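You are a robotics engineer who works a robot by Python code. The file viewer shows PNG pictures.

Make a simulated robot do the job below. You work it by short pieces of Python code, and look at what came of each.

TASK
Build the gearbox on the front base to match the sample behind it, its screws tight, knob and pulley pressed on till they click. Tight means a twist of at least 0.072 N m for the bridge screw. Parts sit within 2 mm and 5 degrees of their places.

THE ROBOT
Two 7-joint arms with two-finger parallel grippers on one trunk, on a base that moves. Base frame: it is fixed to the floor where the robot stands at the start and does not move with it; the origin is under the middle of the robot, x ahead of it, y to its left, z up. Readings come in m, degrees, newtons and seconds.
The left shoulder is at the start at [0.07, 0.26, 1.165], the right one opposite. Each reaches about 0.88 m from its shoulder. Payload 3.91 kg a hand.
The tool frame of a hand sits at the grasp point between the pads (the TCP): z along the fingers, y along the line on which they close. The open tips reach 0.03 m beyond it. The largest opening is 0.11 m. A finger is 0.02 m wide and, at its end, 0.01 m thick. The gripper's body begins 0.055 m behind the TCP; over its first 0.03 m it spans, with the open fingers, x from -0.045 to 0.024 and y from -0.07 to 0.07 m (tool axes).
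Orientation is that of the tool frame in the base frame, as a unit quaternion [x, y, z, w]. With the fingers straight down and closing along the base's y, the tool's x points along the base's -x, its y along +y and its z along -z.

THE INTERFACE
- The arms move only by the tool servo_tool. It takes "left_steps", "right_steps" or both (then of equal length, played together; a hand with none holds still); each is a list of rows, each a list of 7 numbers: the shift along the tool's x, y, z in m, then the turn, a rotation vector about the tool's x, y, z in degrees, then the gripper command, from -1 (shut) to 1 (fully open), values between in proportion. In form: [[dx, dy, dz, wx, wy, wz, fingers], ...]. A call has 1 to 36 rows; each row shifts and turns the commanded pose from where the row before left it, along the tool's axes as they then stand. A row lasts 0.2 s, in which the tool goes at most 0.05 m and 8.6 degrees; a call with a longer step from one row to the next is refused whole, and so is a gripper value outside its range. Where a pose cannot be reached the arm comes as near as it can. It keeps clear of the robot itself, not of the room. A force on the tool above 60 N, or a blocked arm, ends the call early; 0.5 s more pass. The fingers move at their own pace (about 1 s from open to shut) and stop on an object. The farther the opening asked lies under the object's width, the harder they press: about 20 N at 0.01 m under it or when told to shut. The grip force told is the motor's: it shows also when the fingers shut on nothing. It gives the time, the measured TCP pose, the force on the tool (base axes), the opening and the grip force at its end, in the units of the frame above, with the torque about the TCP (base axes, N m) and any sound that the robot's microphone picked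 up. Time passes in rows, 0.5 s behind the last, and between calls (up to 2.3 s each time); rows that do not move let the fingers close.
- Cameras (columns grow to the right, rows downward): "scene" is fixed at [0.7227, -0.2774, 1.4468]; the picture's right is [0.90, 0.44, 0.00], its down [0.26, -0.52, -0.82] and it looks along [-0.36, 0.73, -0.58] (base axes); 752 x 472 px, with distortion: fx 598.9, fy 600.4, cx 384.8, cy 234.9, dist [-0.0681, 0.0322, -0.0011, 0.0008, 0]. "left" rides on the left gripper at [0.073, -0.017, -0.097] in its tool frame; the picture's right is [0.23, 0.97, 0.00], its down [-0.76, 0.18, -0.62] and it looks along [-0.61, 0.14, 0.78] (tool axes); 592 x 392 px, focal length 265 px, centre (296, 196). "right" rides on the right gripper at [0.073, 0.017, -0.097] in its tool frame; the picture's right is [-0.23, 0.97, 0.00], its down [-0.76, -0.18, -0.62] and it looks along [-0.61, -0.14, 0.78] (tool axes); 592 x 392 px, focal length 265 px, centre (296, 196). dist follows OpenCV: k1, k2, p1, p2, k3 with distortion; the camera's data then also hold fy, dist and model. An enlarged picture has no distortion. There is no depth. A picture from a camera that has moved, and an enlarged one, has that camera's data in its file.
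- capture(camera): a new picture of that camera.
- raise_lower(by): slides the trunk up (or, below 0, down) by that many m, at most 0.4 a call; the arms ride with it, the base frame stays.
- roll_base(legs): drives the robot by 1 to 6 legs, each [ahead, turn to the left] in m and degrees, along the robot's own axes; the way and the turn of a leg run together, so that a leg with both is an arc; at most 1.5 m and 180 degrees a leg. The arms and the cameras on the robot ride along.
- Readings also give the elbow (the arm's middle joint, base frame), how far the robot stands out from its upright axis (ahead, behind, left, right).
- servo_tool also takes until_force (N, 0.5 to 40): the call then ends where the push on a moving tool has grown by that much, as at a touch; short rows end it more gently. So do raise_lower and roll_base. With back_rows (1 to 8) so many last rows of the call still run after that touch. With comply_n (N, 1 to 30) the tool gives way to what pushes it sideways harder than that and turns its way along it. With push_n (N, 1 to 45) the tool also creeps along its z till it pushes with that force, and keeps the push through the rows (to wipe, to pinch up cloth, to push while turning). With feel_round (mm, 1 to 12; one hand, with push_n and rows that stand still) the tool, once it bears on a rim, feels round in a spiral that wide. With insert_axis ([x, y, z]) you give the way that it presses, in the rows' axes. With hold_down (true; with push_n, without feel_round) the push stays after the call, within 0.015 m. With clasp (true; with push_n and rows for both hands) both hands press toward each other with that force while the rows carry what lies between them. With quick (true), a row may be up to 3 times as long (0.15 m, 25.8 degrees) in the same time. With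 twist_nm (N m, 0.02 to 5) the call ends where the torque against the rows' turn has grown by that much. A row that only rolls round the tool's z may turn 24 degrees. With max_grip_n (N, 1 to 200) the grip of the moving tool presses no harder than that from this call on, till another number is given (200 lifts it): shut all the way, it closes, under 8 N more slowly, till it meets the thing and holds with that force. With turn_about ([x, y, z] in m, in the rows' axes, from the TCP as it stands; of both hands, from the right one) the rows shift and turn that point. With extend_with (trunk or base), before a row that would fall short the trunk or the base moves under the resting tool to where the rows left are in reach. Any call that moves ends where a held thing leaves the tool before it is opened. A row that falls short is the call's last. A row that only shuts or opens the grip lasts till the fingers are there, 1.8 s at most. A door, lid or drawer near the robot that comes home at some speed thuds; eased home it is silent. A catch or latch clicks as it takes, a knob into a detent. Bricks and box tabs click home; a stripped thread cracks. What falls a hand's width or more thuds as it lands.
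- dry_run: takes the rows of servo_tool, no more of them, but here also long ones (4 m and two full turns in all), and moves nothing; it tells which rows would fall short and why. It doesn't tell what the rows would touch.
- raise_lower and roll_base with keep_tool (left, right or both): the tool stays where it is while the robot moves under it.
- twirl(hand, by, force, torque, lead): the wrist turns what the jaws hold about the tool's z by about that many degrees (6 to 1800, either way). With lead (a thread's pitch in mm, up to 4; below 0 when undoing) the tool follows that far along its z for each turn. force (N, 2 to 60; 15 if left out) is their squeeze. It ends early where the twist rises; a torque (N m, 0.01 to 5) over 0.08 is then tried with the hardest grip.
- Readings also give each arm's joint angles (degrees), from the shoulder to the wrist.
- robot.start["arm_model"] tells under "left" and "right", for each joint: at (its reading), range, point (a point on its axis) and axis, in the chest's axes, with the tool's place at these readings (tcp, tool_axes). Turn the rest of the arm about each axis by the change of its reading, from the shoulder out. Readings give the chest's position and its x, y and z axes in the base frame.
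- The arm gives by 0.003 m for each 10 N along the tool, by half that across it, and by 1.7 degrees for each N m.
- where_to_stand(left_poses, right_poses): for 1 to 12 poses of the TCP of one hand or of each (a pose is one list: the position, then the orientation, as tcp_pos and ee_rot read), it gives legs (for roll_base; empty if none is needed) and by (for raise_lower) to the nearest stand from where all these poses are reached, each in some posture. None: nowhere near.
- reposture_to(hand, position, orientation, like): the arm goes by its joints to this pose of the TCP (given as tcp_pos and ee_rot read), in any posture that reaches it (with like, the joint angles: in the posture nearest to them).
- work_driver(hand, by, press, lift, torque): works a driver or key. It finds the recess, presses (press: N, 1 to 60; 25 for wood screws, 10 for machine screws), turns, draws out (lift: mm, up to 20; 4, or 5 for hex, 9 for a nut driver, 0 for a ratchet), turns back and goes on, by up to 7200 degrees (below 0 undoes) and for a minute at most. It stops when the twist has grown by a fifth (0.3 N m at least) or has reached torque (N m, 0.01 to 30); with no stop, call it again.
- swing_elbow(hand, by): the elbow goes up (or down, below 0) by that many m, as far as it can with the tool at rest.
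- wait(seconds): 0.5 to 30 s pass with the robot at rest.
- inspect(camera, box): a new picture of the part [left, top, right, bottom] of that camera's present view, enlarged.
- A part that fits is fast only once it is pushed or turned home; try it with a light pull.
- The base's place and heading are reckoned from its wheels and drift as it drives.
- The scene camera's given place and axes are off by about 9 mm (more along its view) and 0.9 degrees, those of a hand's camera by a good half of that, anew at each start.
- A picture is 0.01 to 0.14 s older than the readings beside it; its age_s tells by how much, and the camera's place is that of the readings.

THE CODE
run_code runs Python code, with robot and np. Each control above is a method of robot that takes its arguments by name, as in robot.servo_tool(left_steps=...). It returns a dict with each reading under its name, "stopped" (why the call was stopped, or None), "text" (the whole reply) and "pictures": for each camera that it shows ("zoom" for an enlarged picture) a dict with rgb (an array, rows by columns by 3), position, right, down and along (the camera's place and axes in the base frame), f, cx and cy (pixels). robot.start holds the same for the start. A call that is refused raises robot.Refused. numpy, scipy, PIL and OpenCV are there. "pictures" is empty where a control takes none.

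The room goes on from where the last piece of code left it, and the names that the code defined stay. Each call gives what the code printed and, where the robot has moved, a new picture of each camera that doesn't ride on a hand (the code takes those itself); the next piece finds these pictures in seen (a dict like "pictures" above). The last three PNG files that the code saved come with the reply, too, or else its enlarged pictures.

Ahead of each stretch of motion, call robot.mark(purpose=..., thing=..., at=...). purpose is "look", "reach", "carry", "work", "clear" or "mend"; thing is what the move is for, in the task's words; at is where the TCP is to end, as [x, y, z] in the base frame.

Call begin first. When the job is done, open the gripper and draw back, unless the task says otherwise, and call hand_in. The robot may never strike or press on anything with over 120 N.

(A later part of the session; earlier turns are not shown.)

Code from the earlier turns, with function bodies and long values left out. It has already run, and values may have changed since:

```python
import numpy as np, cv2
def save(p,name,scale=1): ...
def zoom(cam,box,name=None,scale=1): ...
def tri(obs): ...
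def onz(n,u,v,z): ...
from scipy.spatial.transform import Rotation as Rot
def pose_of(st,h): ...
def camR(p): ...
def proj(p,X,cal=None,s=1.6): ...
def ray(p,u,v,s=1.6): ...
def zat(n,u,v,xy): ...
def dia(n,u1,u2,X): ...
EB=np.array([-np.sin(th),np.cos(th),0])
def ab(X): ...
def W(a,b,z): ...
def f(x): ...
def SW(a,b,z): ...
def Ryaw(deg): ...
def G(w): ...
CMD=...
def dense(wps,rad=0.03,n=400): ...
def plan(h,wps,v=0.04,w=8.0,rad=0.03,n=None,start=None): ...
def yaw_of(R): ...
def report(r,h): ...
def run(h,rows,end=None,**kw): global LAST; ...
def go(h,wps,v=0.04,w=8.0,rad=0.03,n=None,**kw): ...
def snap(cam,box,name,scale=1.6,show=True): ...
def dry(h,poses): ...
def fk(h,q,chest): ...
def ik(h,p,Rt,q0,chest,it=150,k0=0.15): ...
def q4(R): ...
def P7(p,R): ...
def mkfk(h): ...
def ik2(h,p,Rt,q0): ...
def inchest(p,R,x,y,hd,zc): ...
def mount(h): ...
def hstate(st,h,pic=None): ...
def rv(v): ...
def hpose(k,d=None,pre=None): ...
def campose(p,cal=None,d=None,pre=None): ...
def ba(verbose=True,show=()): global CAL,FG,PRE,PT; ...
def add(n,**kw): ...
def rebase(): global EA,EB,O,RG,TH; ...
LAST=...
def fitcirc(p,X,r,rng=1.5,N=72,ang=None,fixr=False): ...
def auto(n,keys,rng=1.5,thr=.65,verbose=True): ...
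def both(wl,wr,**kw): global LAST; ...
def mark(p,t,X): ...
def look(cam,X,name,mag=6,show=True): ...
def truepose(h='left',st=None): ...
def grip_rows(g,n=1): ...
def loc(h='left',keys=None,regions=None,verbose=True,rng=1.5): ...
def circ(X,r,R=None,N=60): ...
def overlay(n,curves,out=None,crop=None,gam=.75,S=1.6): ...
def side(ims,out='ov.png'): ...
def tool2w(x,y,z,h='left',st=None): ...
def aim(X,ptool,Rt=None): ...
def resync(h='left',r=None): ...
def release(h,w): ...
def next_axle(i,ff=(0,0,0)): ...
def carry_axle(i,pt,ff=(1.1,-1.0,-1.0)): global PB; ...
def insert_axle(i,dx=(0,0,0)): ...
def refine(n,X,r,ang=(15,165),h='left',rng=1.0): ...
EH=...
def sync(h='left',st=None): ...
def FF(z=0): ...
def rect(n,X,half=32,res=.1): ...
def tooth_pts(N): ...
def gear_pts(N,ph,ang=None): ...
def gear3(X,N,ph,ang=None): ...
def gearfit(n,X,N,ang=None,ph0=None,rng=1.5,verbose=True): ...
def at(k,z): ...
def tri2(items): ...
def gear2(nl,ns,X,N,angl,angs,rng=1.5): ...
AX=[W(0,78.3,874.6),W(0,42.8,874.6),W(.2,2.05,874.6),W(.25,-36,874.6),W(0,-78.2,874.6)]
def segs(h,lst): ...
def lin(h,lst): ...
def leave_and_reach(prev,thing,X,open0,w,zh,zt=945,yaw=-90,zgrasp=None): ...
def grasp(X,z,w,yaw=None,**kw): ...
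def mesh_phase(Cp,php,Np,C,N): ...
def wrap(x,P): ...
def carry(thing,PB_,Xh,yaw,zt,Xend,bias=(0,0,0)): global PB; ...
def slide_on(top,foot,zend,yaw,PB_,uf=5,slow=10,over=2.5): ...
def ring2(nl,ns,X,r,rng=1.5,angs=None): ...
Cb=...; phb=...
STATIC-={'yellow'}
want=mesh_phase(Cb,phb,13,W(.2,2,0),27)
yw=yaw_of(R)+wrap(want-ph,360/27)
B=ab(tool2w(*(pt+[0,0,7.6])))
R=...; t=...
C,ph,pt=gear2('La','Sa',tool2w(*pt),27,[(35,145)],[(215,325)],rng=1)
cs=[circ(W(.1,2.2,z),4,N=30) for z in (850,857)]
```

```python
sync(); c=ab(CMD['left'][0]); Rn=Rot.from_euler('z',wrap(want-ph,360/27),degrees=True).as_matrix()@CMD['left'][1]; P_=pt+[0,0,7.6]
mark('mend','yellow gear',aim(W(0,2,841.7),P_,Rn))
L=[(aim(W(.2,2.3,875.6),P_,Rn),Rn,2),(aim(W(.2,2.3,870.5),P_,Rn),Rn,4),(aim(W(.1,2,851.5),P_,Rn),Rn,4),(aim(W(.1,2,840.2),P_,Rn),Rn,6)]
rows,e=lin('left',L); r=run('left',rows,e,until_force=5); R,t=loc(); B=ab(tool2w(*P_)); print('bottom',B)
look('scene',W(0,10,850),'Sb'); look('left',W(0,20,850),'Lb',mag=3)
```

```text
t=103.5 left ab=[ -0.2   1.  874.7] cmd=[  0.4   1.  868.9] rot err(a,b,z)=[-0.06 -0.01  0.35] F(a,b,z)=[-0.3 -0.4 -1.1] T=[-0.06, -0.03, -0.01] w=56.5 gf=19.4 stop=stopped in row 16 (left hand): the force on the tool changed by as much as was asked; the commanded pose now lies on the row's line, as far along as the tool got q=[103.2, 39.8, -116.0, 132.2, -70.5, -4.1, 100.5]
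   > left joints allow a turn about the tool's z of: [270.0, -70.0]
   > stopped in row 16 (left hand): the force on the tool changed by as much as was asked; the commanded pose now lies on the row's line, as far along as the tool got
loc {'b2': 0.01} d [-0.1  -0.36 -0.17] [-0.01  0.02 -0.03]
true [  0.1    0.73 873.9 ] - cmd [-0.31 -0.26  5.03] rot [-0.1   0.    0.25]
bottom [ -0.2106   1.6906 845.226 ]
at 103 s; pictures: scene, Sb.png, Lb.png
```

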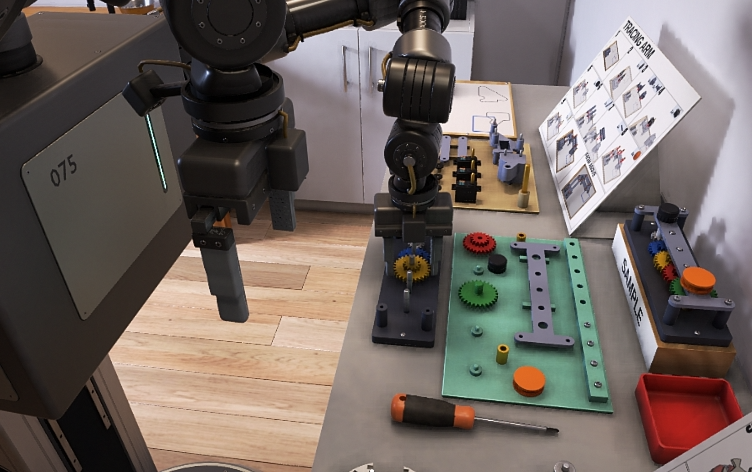

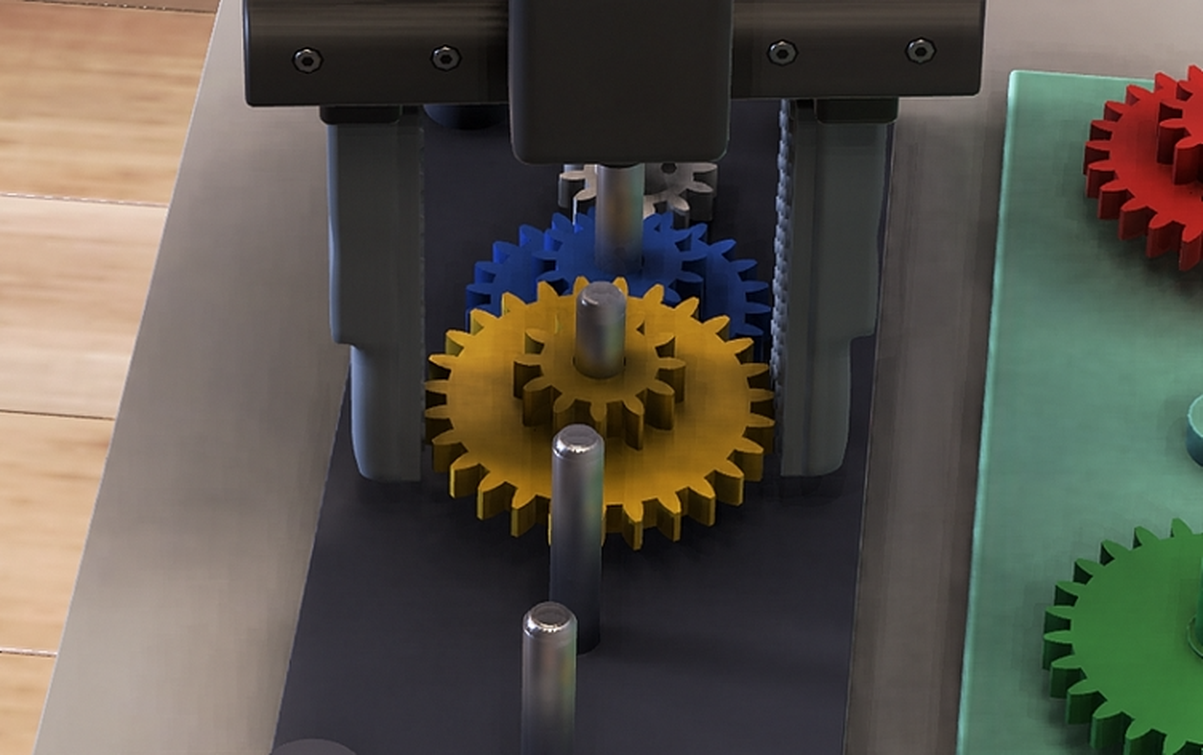

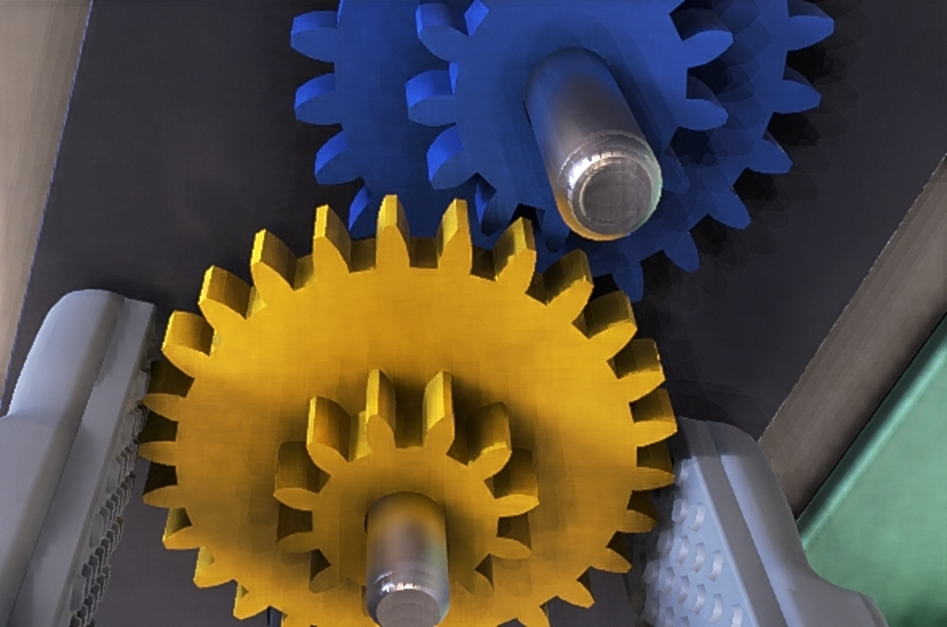

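```python
sync(); mark('carry','yellow gear',CMD['left'][0]-[0,0,.0035])
rows,e=lin('left',[(CMD['left'][0]-[0,0,.0035],CMD['left'][1],2)]); r=run('left',rows,e); R,t=loc(); B=ab(tool2w(*P_)); print('bottom',B)
def FF(z=0): return np.r_[EH[-1]-np.mean(EH[-6:],0),z]
if B[2]<843.3:
    R,t=leave_and_reach('yellow gear','middle spacer',PT['spM']-EB*.004,68,24,880,zt=940,yaw=-90,zgrasp=861)
    look('left',at('spM',840),'La',mag=3); look('scene',W(0,0,850),'Sa')
    Cy,phy=gearfit('Sa',W(0,2,857.3),12,ang=[(-40,70),(110,240)],rng=1); gearfit('Sa',W(0,2,849.3),27,ang=[(150,255),(280,390)],rng=1)
```

```text
t=104.3 left ab=[ -0.9   2.  872. ] cmd=[  0.1   0.7 870.4] rot err(a,b,z)=[-0.22 -0.23  0.1 ] F(a,b,z)=[ 1.3 -1.8  2.3] T=[-0.09, -0.08, -0.01] w=56.5 gf=20.0 stop=None q=[102.9, 40.0, -116.0, 132.4, -70.4, -4.7, 100.5]
   > left joints allow a turn about the tool's z of: [270.0, -70.0]
loc {'b2': 0.02} d [ 0.24 -0.15  0.53] [ 0.01 -0.05 -0.02]
true [ -0.72   0.96 871.82] - cmd [-0.82  0.23  1.41] rot [-0.21 -0.25  0.02]
bottom [ -0.91     1.8163 843.1353]
t=105.2 left ab=[  0.9   2.3 870.3] cmd=[ -0.7   1.  871.8] rot err(a,b,z)=[0.08 0.09 0.08] F(a,b,z)=[-0.2 -0.2 -0.3] T=[0.02, 0.0, 0.01] w=67.7 gf=0.0 stop=None q=[102.7, 40.1, -116.1, 132.3, -70.4, -4.8, 100.2]
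   > left_mean force: [0.55, -1.14, 1.1]
   > right_mean force: [-0.14, -0.11, 0.19]
   > left joints allow a turn about the tool's z of: [270.0, -70.0]
t=107.8 left ab=[177.1 118.4 877.5] cmd=[175.4 117.2 880. ] rot err(a,b,z)=[-0.2   0.28 -0.19] F(a,b,z)=[ 0.2 -0.5  0.2] T=[0.01, 0.01, -0.02] w=24.0 gf=0.0 stop=None q=[105.8, 40.7, -126.1, 86.0, -65.1, 13.9, 47.5]
   > left joints allow a turn about the tool's z of: [220.0, -130.0]
loc {'spM': 0.03, 'red': 0.01, 'bLb': 0.05, 'b0': 0.02} d [-0.05 -0.46  0.15] [-0.   -0.01 -0.05]
true [177.42 117.6  877.29] - cmd [ 2.    0.37 -2.71] rot [-0.21  0.29 -0.28]
Sa N 12 score 2.33 centre [  0.07   1.57 857.3 ] phase 4.39
Sa N 27 score 2.41 centre [  0.07   1.55 849.3 ] phase 7.74
at 108 s; pictures: scene, La.png, Sa.png
```

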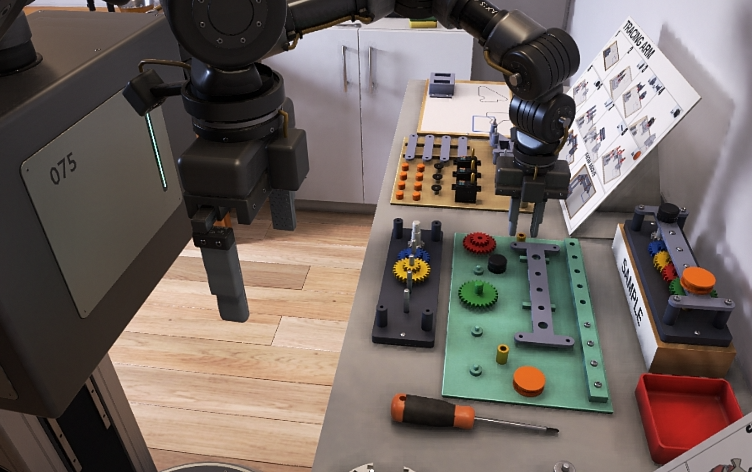

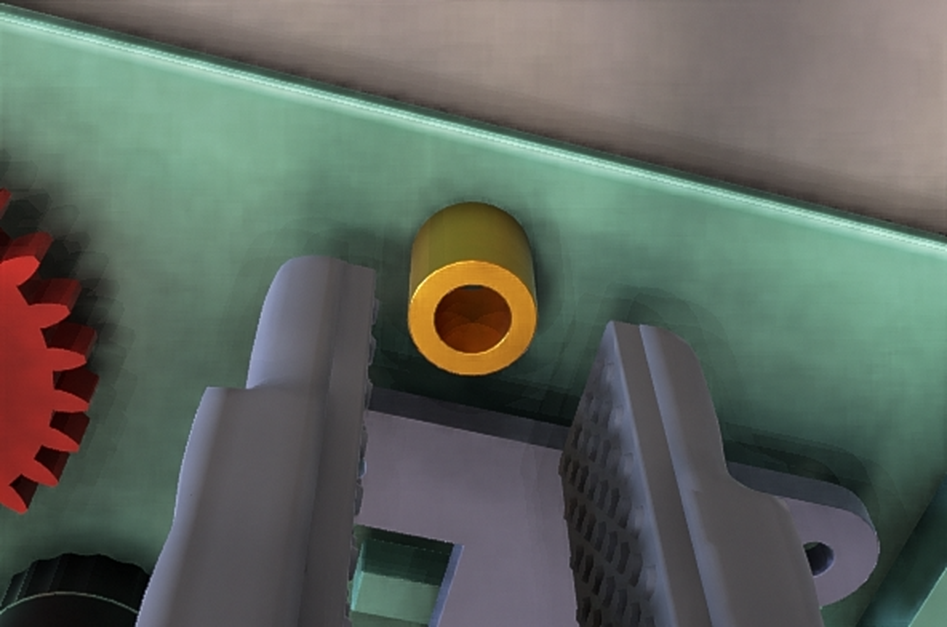

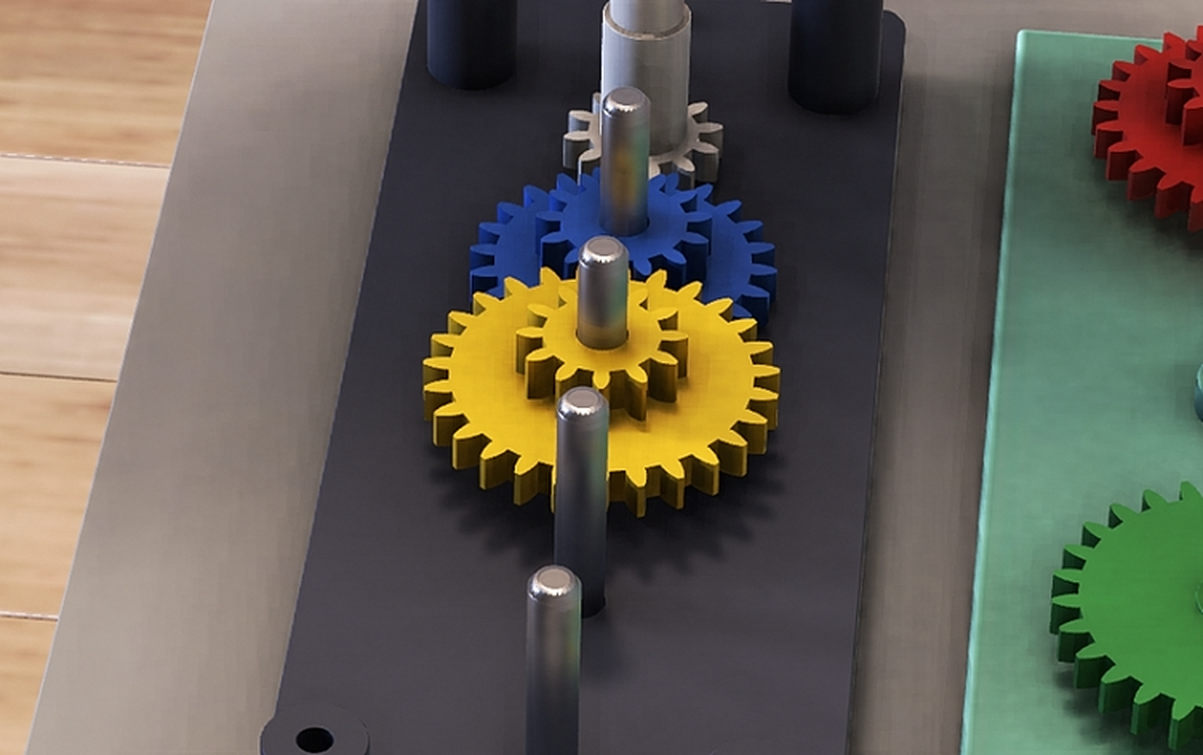

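```python
AX[3]=onz('Sa',582.7,397.7,.8746); AX[4]=onz('Sa',554.7,577.7,.8746)
STATIC-={'spM'}
def grasp(X,z,w,yaw=None,**kw):
    sync(); a=ab(X)+.4*FF(); Rn=CMD['left'][1] if yaw is None else Ryaw(yaw)
    rows,end=plan('left',[(W(a[0],a[1],z),Rn,G(w))],v=.012); rows+=grip_rows(-1); end[2]=-1.
    run('left',rows,end,**kw); return loc()
R,t=grasp(PT['spM']-EB*.0035,860.5,24,yaw=-90)
look('left',at('spM',840),'La',mag=5,show=False); look('scene',at('spM',840),'Sa',show=False)
g=R.T@(PT['spM']-t)*1000; C,pt=ring2('La','Sa',tool2w(g[0],-.2,g[2]),4.36)
assert LAST['left_gripper_width']>.013
R,t=carry('middle spacer',pt+[0,0,16.3],AX[3]+[0,0,.007],-90,945,W(0,-36,833.5))
look('left',tool2w(0,0,26),'La',mag=4); look('scene',tool2w(0,0,30),'Sa')
C,pt=ring2('La','Sa',tool2w(*pt),4.36)
```

```text
t=109.7 left ab=[175.3 117.2 861. ] cmd=[176.8 117.5 860.5] rot err(a,b,z)=[0.05 0.32 0.38] F(a,b,z)=[ 0.4  0.2 -0.2] T=[-0.02, 0.02, -0.01] w=14.2 gf=20.5 stop=None q=[103.5, 40.7, -124.8, 85.4, -65.2, 12.2, 47.8]
   > left joints allow a turn about the tool's z of: [220.0, -130.0]
loc {'red': 0.02, 'bLb': 0.03} d [1.13 0.2  0.27] [ 0.01 -0.04 -0.01]
true [176.65 117.14 861.2 ] - cmd [-0.19 -0.38  0.7 ] rot [0.12 0.23 0.32]
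[(array([176.41, 120.84, 841.26]), np.float64(4.41), np.float64(1.0)), (array([175.96, 120.83, 841.26]), np.float64(4.29), np.float64(0.94))]
ring [176.19 120.87 841.27] in tool [ 3.68 -0.36 19.94]
t=112.6 left ab=[ -0.3 -39.5 917.8] cmd=[  1.3 -39.2 917.8] rot err(a,b,z)=[ 0.11 -0.35 -0.19] F(a,b,z)=[ 0.1 -0.  -0.6] T=[0.0, -0.01, 0.01] w=14.2 gf=20.6 stop=None q=[111.3, 32.7, -116.4, 133.9, -67.5, 2.9, 100.8]
   > left joints allow a turn about the tool's z of: [270.0, -70.0]
loc {'PRf': 0.01, 'b2': 0.03, 'b3': 0.01, 'bRf': 0.03, 'b4': 0.02} d [ 0.05 -0.2  -0.44] [-0.02  0.06  0.01]
true [ -0.49 -39.64 917.04] - cmd [-1.79 -0.47 -0.8 ] rot [ 0.11 -0.3  -0.14]
[(array([ -0.55, -36.01, 897.11]), np.float64(4.39), np.float64(0.96)), (array([ -0.69, -35.94, 897.11]), np.float64(4.33), np.float64(1.0))]
ring [ -0.62 -35.99 897.16] in tool [ 3.61 -0.25 19.89]
at 113 s; pictures: scene, La.png, Sa.png
```

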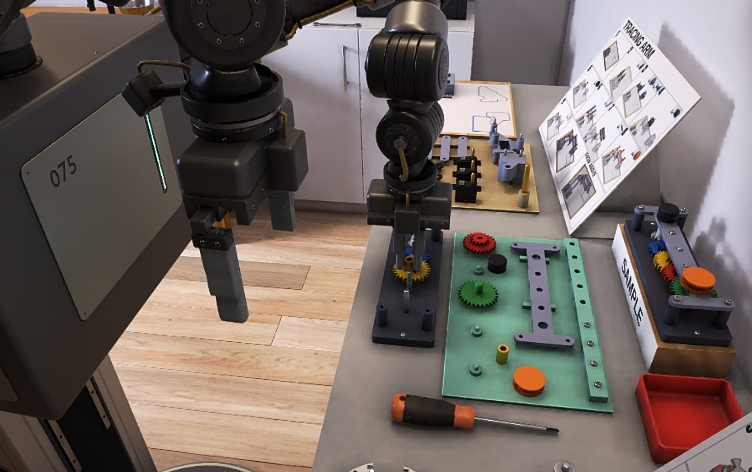

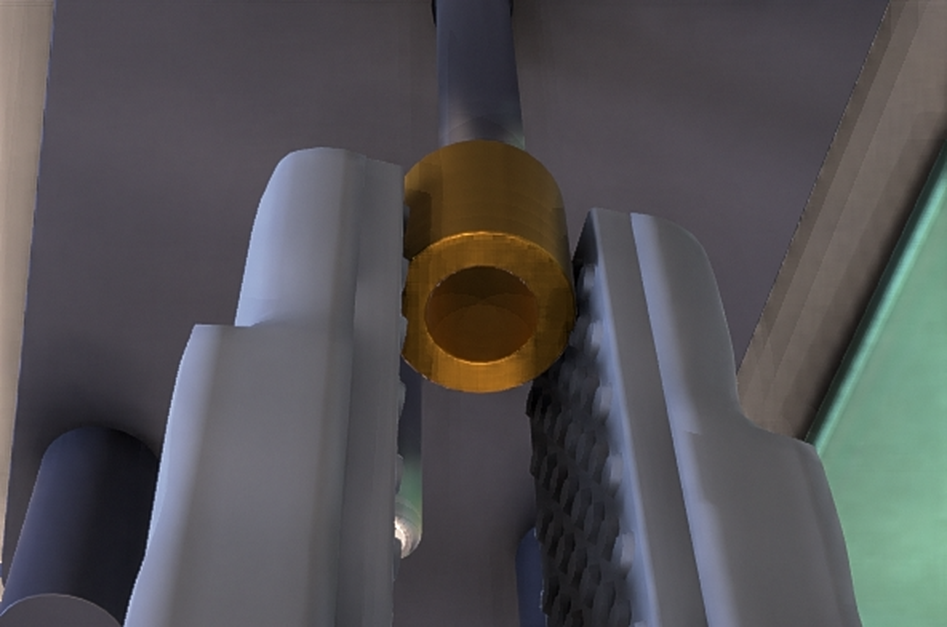

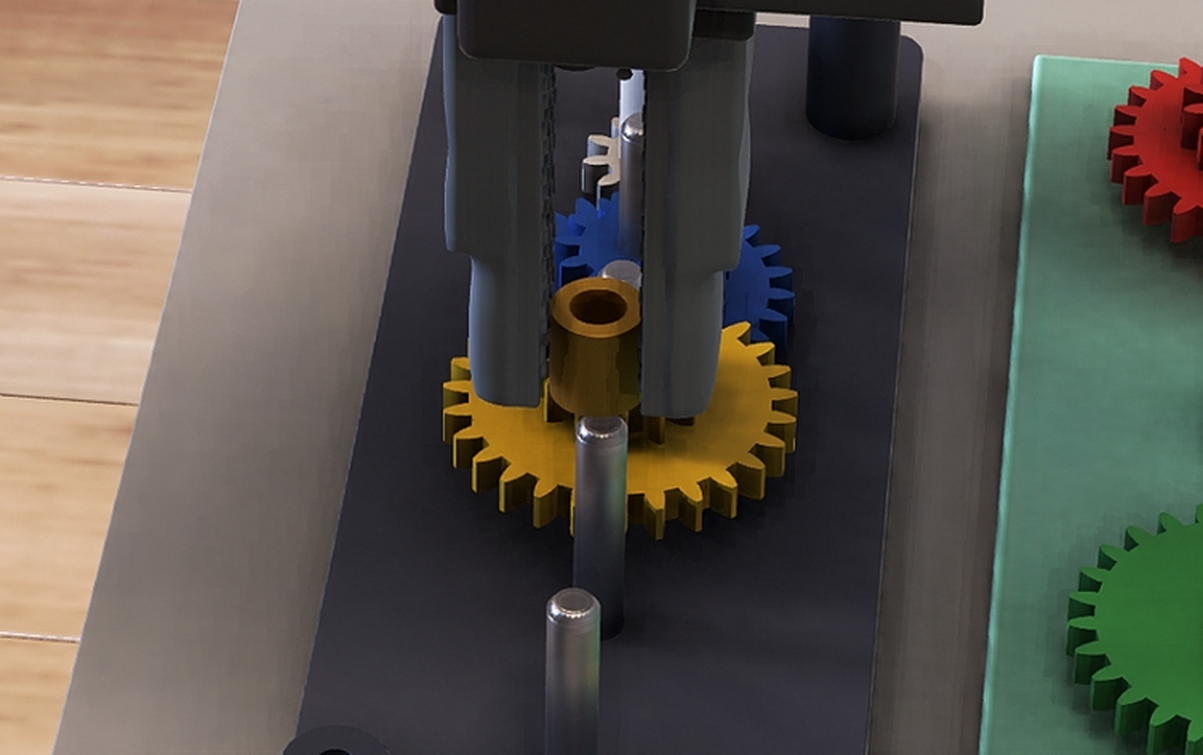

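```python
def slide_on(top,foot,zend,yaw,PB_,uf=6,slow=10,over=.8,gain=.45):
    sync(); Rn=Ryaw(yaw); f=gain*FF(); top=ab(top)+f; foot=np.array(foot)+f[:2]
    L=[(aim(W(top[0],top[1],top[2]+2.5),PB_,Rn),Rn,2),(aim(W(top[0],top[1],top[2]-4),PB_,Rn),Rn,4)]
    d=top[2]-4-(zend+slow)
    if d>1: L.append((aim(W(foot[0],foot[1],zend+slow),PB_,Rn),Rn,int(np.ceil(d/5)))); rest=slow+over
    else: rest=top[2]-4-zend+over
    L.append((aim(W(foot[0],foot[1],zend-over),PB_,Rn),Rn,int(np.ceil(rest/2))))
    rows,e=lin('left',L); r=run('left',rows,e,until_force=uf); R,t=loc(); print('bottom',ab(tool2w(*PB_)).round(2)); return R,t
R,t=slide_on(AX[3],(0,-36),833.5,-90,pt+[0,0,16.3],slow=5,over=.5)
B=ab(tool2w(*(pt+[0,0,16.3])))
if B[2]<835.5:
    R,t=leave_and_reach('middle spacer','red gear',PT['red'],24,67,882,zt=940,yaw=-84,zgrasp=860)
    look('left',at('red',840),'La',mag=3); look('scene',W(0,-20,850),'Sa')
    Cy,phy=gearfit('Sa',W(0,2,857.3),12,ang=[(-40,70),(110,240)],rng=1); gearfit('La',at('red',838.9),26,ang=[(30,150)],rng=1)
```

```text
t=116.1 left ab=[  0.9 -39.4 869.5] cmd=[ -0.2 -39.8 869.2] rot err(a,b,z)=[ 0.03  0.16 -0.13] F(a,b,z)=[-1.5 -1.1 -0.4] T=[-0.04, 0.03, 0.02] w=14.2 gf=19.7 stop=None q=[105.0, 31.8, -119.6, 130.7, -65.3, -3.6, 98.0]
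   > left joints allow a turn about the tool's z of: [270.0, -70.0]
loc {'b3': 0.0} d [-0.01 -0.17  0.01] [-0.   -0.   -0.02]
true [  1.01 -39.24 869.2 ] - cmd [1.19 0.56 0.01] rot [-0.04  0.15 -0.13]
bottom [  0.68 -35.66 833.01]
t=116.6 left ab=[  1.3 -39.2 869.3] cmd=[  1.  -39.2 869.2] rot err(a,b,z)=[ 0.07  0.01 -0.  ] F(a,b,z)=[ 0.9 -0.8 -0.6] T=[0.0, 0.02, 0.01] w=23.6 gf=0.0 stop=None q=[105.0, 31.8, -119.6, 130.7, -65.3, -3.6, 97.9]
   > left_mean force: [-0.3, -0.27, 0.21]
   > right_mean force: [0.07, -0.2, 0.2]
   > left joints allow a turn about the tool's z of: [270.0, -70.0]
t=119.1 left ab=[105.6 100.6 882. ] cmd=[106.   97.5 882. ] rot err(a,b,z)=[ 0.    0.   -0.19] F(a,b,z)=[ 0.1  0.5 -0.5] T=[0.01, -0.02, 0.01] w=66.4 gf=0.0 stop=None q=[108.8, 47.2, -124.6, 106.6, -66.8, 6.3, 65.9]
   > left joints allow a turn about the tool's z of: [240.0, -110.0]
loc {'PLb': 0.06, 'red': 0.14, 'bLb': 0.05} d [ 0.11 -0.21  0.3 ] [-0.01  0.04 -0.05]
true [105.26 100.06 882.24] - cmd [-0.75  2.53  0.24] rot [-0.   -0.05 -0.24]
Sa N 12 score 2.25 centre [  0.03   1.57 857.3 ] phase 4.41
La N 26 score 2.18 centre [105.66  97.51 838.9 ] phase 13.08
at 119 s; pictures: scene, La.png, Sa.png
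```

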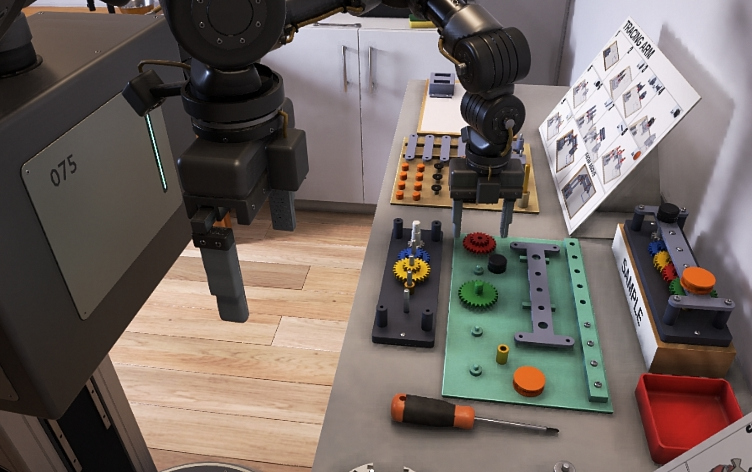

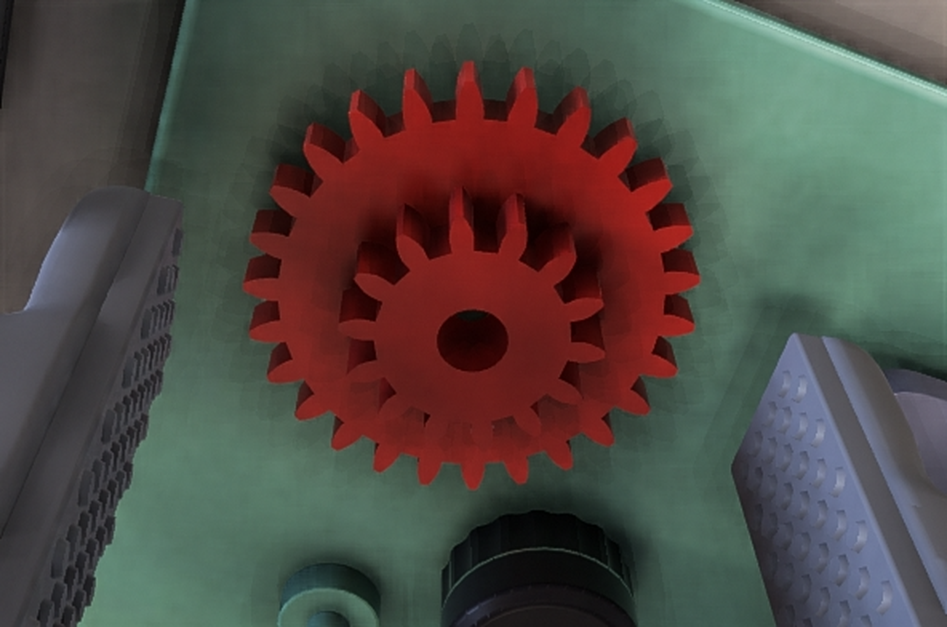

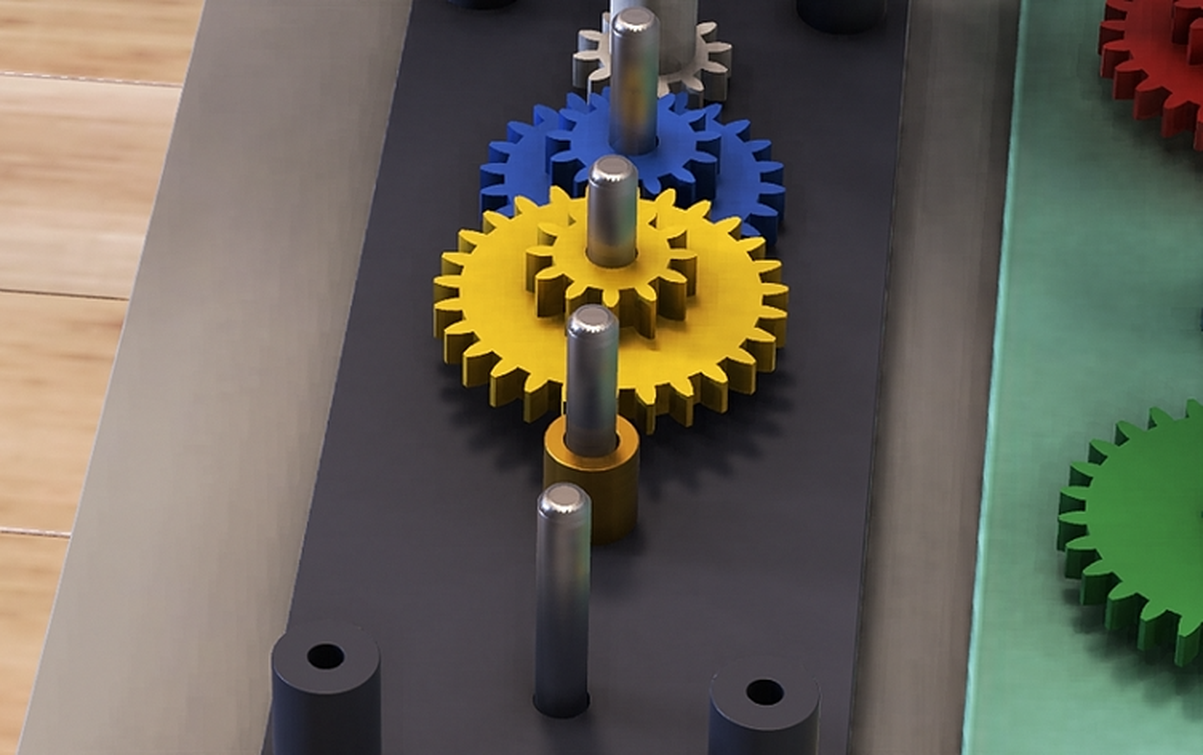

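```python
AX[3]=onz('Sa',593.7,315.7,.8746); AX[4]=onz('Sa',565.7,494.7,.8746); print([ab(x).round(1) for x in AX])
STATIC-={'red'}
R,t=grasp(PT['red'],860,63,yaw=-83.9)
look('left',at('red',840),'La',mag=3,show=False); look('scene',at('red',840),'Sa',show=False)
C,ph,pt=gear2('La','Sa',at('red',838.9),26,[(35,145)],[(215,325)],rng=1.5); print('yaw',yaw_of(R))
want=mesh_phase(Cy,phy,12,W(.1,-36,0),26); yw=yaw_of(R)+wrap(want-ph,360/26); print(want,yw)
assert LAST['left_gripper_width']>.05 and np.abs(pt[:2]).max()<3
R,t=carry('red gear',pt+[0,0,7.6],AX[3]+[0,0,.008],yw,945,W(0,-36,849.8))
look('left',tool2w(0,0,24),'La',mag=3); look('scene',tool2w(0,0,30),'Sa')
C,ph,pt=gear2('La','Sa',tool2w(*pt),26,[(35,145)],[(215,325)],rng=1); print('yaw',yaw_of(R))
```

```text
[array([ -0. ,  78.3, 874.6]), array([ -0. ,  42.8, 874.6]), array([  0.1,   2.4, 874.6]), array([  0.3, -35.6, 874.6]), array([  0.1, -77.7, 874.6])]
t=121.3 left ab=[105.3  98.  860. ] cmd=[105.6  98.3 860. ] rot err(a,b,z)=[-0.09 -0.07  0.22] F(a,b,z)=[-0.5  0.3  0.8] T=[0.0, 0.02, -0.02] w=54.2 gf=20.0 stop=None q=[105.7, 46.6, -124.5, 105.5, -65.1, 4.4, 66.2]
   > left joints allow a turn about the tool's z of: [240.0, -110.0]
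loc {'PLb': 0.01, 'bLb': 0.01} d [ 0.61 -0.32  0.06] [ 0.   -0.01 -0.01]
true [105.78  97.11 860.51] - cmd [ 0.18 -1.16  0.51] rot [-0.03 -0.08  0.21]
La N 26 score 2.29 centre [105.72  97.64 838.9 ] phase 13.14
Sa N 26 score 2.38 centre [105.57  97.38 838.9 ] phase 12.93
gear [105.66  97.58 838.78] phase 13.03 in tool [ 0.49 -0.09 21.73]
yaw -83.6921164675969
11.977672550047387 -84.74742875220718
t=123.6 left ab=[ -0.2 -36.6 911.7] cmd=[  0.1 -35.3 911.9] rot err(a,b,z)=[-0.16  0.02  0.15] F(a,b,z)=[-0.7  0.4 -0.1] T=[-0.01, 0.01, 0.0] w=54.2 gf=19.9 stop=None q=[110.0, 33.3, -116.3, 133.4, -67.8, 2.2, 105.4]
   > left joints allow a turn about the tool's z of: [270.0, -60.0]
loc {'PRb': 0.03, 'b2': 0.05, 'b3': 0.0, 'bRf': 0.04, 'b4': 0.03} d [-0.27 -0.02 -0.36] [ 0.05  0.05 -0.01]
true [ -0.27 -37.01 911.36] - cmd [-0.34 -1.66 -0.57] rot [-0.07  0.04  0.2 ]
La N 26 score 2.01 centre [ -0.24 -36.5  889.63] phase 12.51
Sa N 26 score 2.25 centre [ -0.37 -36.05 889.63] phase 11.86
gear [ -0.32 -36.35 889.88] phase 12.18 in tool [ 0.68  0.02 21.48]
yaw -84.55054371095986
at 124 s; pictures: scene, La.png, Sa.png
```

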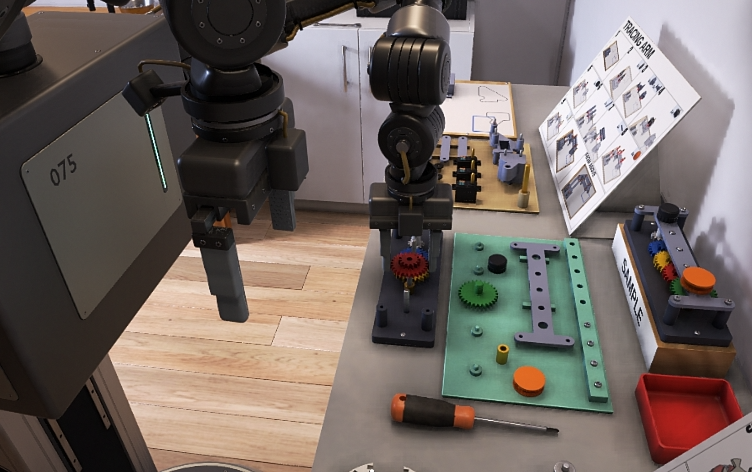

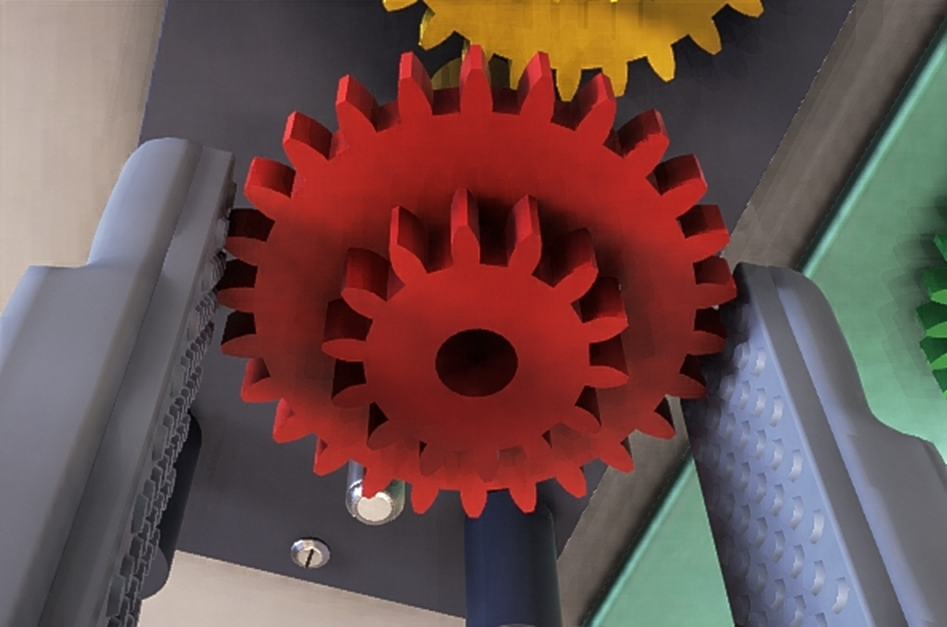

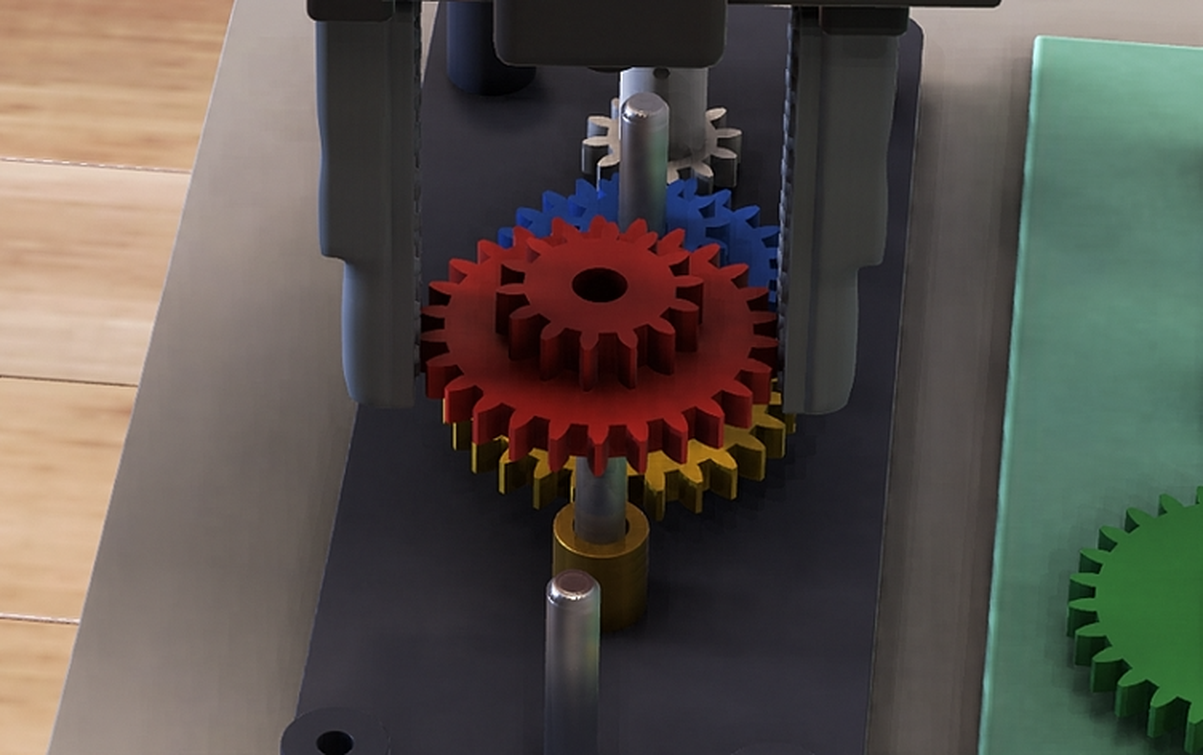

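```python
yw=yaw_of(R)+wrap(want-ph,360/26)
R,t=slide_on(AX[3]-EB*.0002,(.1,-36),849.8,yw,pt+[0,0,7.6],over=.8)
B=ab(tool2w(*(pt+[0,0,7.6]))); look('scene',W(0,-30,855),'Sb')
if B[2]<851.8:
    R,t=leave_and_reach('red gear','long spacer',PT['spL']-EB*.001,66,25,888,zt=945,yaw=-90,zgrasp=865)
    look('left',at('spL',845),'La',mag=3); look('scene',W(0,-30,855),'Sa')
    Cr,phr=gearfit('Sa',W(0,-36,865.4),14,ang=[(-40,70),(110,240)],rng=1); gearfit('Sa',W(0,-36,857.4),26,ang=[(150,255),(280,390)],rng=1)
```

```text
t=127.3 left ab=[  0.1 -36.8 881.8] cmd=[ -0.1 -37.  878.1] rot err(a,b,z)=[-0.25 -0.05  0.16] F(a,b,z)=[ 1.4 -2.2 -0.5] T=[-0.09, -0.09, 0.02] w=54.2 gf=20.0 stop=stopped in row 15 (left hand): the force on the tool changed by as much as was asked; the commanded pose now lies on the row's line, as far along as the tool got q=[106.4, 32.8, -118.7, 131.9, -66.0, -2.4, 103.8]
   > left joints allow a turn about the tool's z of: [270.0, -60.0]
   > stopped in row 15 (left hand): the force on the tool changed by as much as was asked; the commanded pose now lies on the row's line, as far along as the tool got
loc {'b3': 0.01} d [-0.02  0.28 -0.06] [0.   0.01 0.03]
true [  0.35 -37.21 881.6 ] - cmd [ 0.41 -0.18  3.52] rot [-0.27 -0.05  0.19]
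bottom [  0.34 -36.67 852.51]
at 127 s; pictures: scene, Sb.png
```

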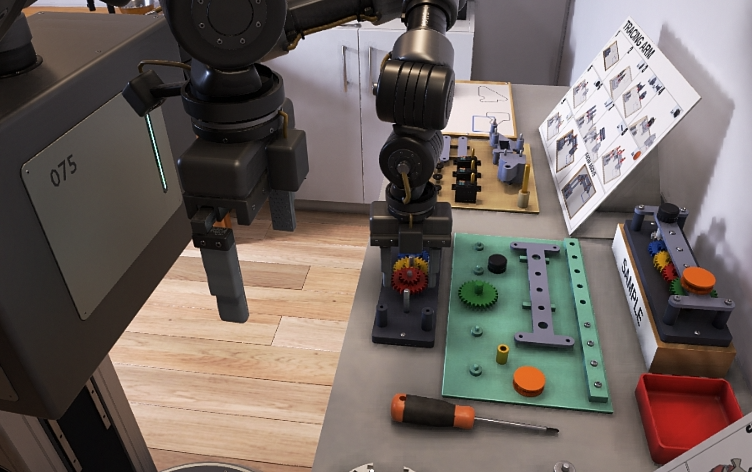

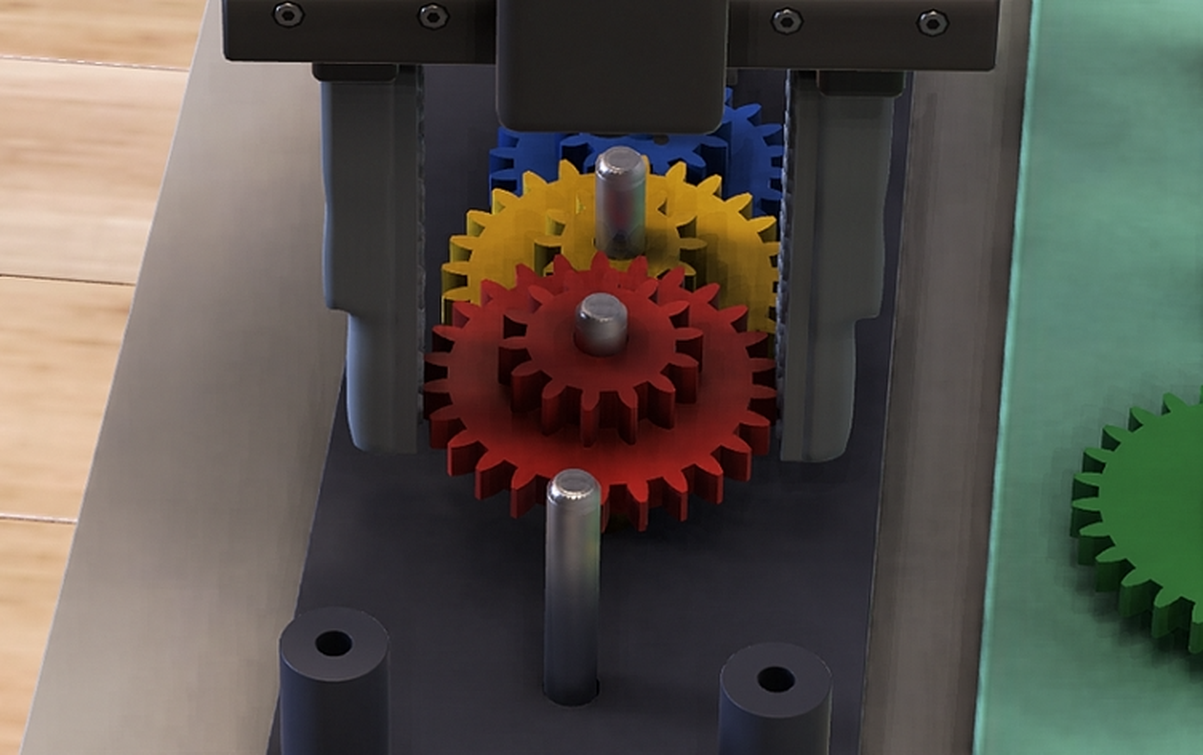

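```python
look('left',W(0,-20,858),'Lb',mag=3)
C,ph,pt2=gear2('Lb','Sb',tool2w(*pt),26,[(115,165),(15,65)],[(205,255),(280,335)],rng=1)
Cy2,phy2=gearfit('Lb',W(0,2,857.3),12,ang=[(-60,60),(120,240)],rng=1); gearfit('Lb',W(0,2,849.3),27,ang=[(-40,20),(160,220)],rng=1)
print(mesh_phase(Cy2,phy2,12,C,26))
```

```text
Lb N 26 score 1.79 centre [  0.28 -37.86 860.11] phase 12.09
Sb N 26 score 2.22 centre [  0.5  -38.15 860.11] phase 11.71
gear [  0.4  -37.96 859.93] phase 11.9 in tool [-0.65 -0.03 21.67]
Lb N 12 score 2.39 centre [  0.23  -0.04 857.3 ] phase 3.39
Lb N 27 score 2.11 centre [  0.13   0.92 849.3 ] phase 7.65
12.649146059490974
at 127 s; pictures: Lb.png
```

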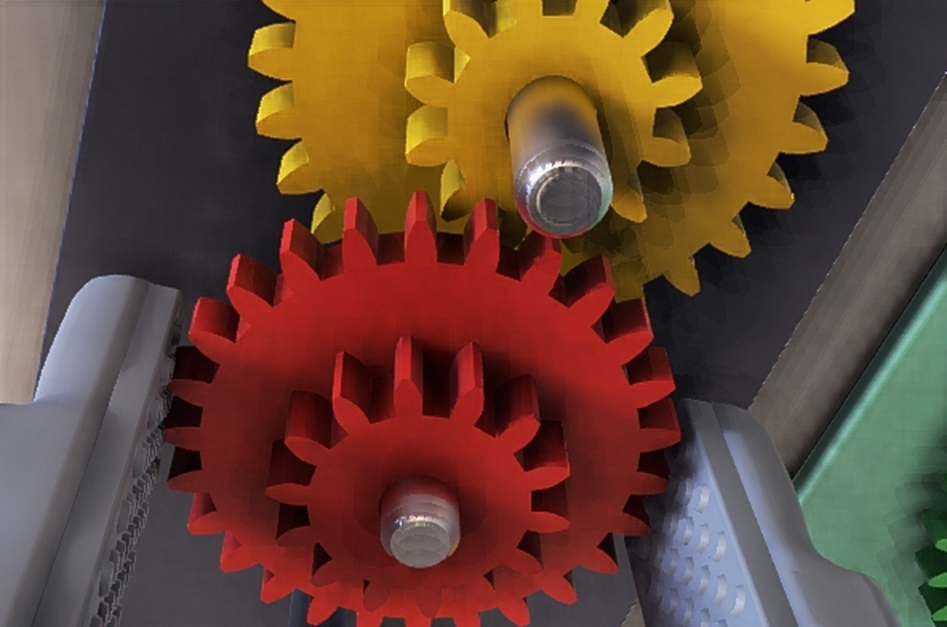

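```python
print([ab(onz('Sb',u,v,.8746)).round(1) for u,v in [(621.7,158.7),(601.7,304.7),(573.7,481.7)]])
print(ab(tri([('Sb',621.7,158.7),('Lb',564.7,198.7)])[0]),ab(tri([('Sb',601.7,304.7),('Lb',420.7,542.7)])[0]))
look('left',W(0,-14,858),'Lc',mag=6,show=False); look('scene',W(0,-20,858),'Sc',show=False)
cs=[gear3(W(.4,-36.5,860),26,12.0),gear3(W(0,1.6,857.3),12,4.4)]
overlay('Lc',cs,'ov.png'); overlay('Sc',cs,'ov2.png',crop=(W(0,-25,858),480))
```

```text
[array([ -0. ,  -0. , 874.6]), array([  0.2, -36.5, 874.6]), array([ -0.1, -77.8, 874.6])]
[ -0.1497  -0.5883 874.9757] [  0.1808 -37.1357 875.0882]
at 127 s; pictures: ov.png, ov2.png
```

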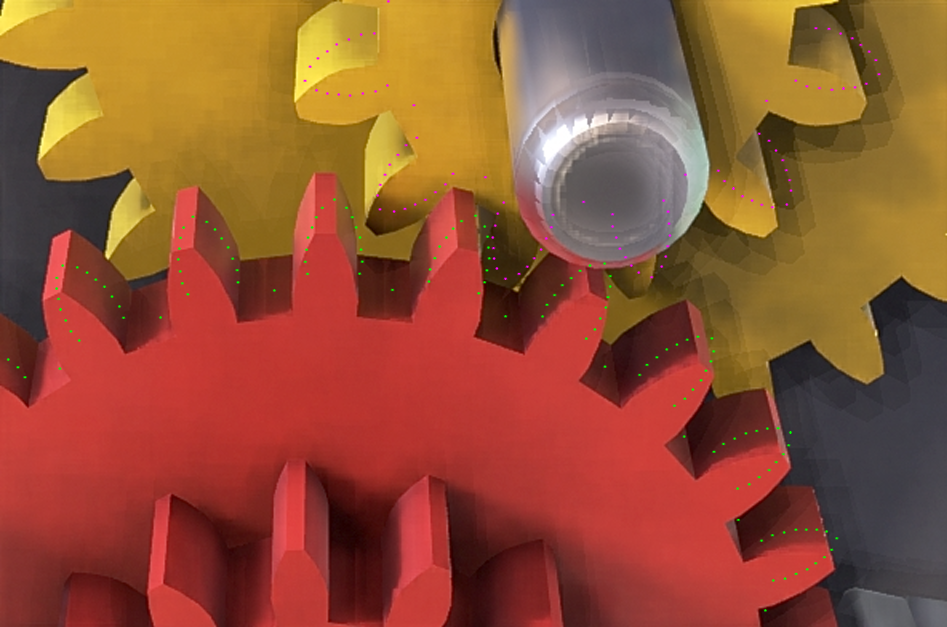

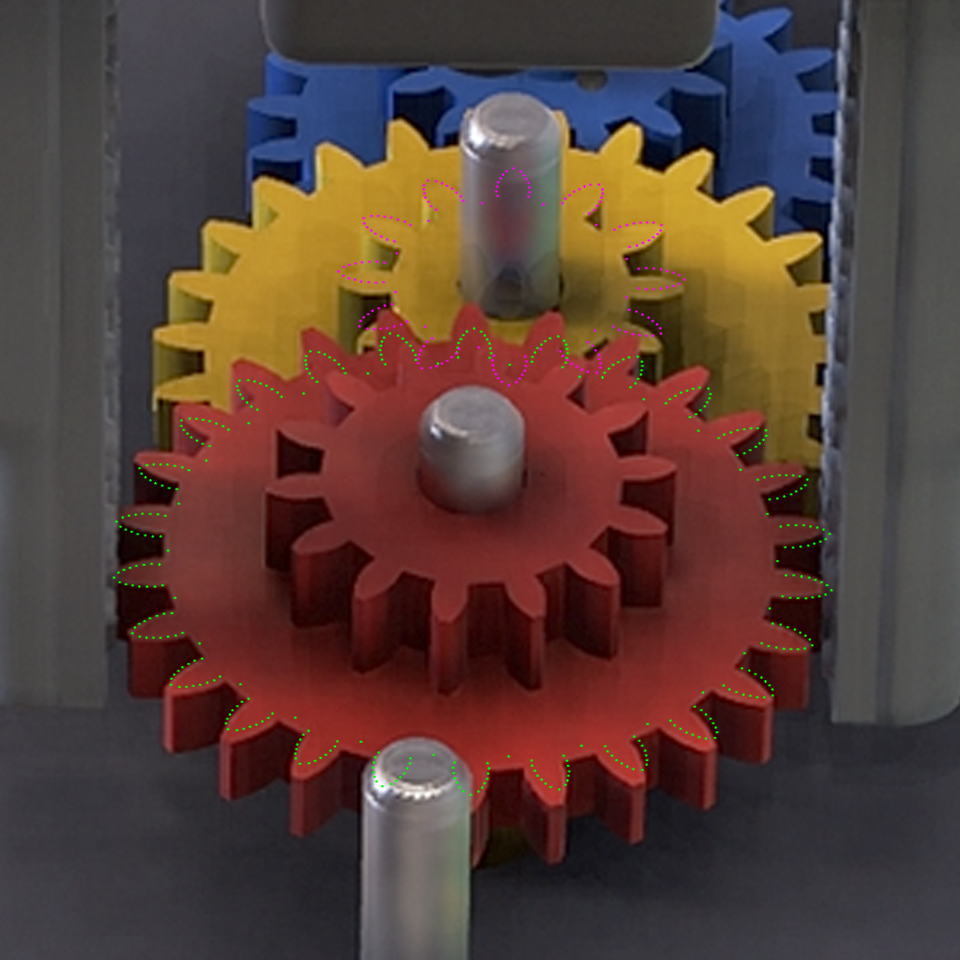

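```python
mark('clear','red gear',CMD['left'][0]+[0,0,.06]); sync()
run('left',release('left',66)); R,t=loc()
look('left',W(0,-20,858),'Lb',mag=3,show=False); look('scene',W(0,-20,858),'Sc',show=False)
C,ph,pt2=gear2('Lb','Sc',W(0,-36,857.4),26,[(115,165),(15,65)],[(205,255),(280,335)],rng=1.5)
Cy2,phy2=gearfit('Lb',W(0,2,857.3),12,ang=[(-60,60),(120,240)],rng=1.5)
cs=[gear3(W(0,-36,857.4),26,ph),gear3(W(0,1.8,857.3),12,phy2)]
overlay('Lb',cs,'ov.png'); overlay('Sc',cs,'ov2.png',crop=(W(0,-25,858),480))
```

```text
t=127.8 left ab=[ -0.9 -35.2 882.8] cmd=[  0.4 -37.2 881.6] rot err(a,b,z)=[ 0.61  0.17 -0.1 ] F(a,b,z)=[-0.5 -0.   0.2] T=[0.0, 0.01, -0.02] w=66.4 gf=0.2 stop=None q=[106.4, 32.4, -118.8, 132.0, -66.3, -2.3, 104.3]
   > left_mean force: [0.63, -0.79, -0.07]
   > right_mean force: [-0.11, -0.21, 0.03]
   > left joints allow a turn about the tool's z of: [270.0, -60.0]
loc {'b3': 0.02} d [ 0.21 -0.16  0.41] [ 0.01 -0.04 -0.02]
true [ -1.07 -35.64 881.93] - cmd [-1.42  1.57  0.33] rot [ 0.55  0.15 -0.09]
Lb N 26 score 2.43 centre [ -0.07 -35.36 857.4 ] phase 11.68
Sc N 26 score 2.48 centre [  0.2  -36.31 857.4 ] phase 11.64
gear [  0.1  -35.67 856.85] phase 11.66 in tool [-0.27  1.19 25.08]
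Lb N 12 score 2.5 centre [  0.04   2.54 857.3 ] phase 4.55
at 128 s; pictures: scene, ov.png, ov2.png
```

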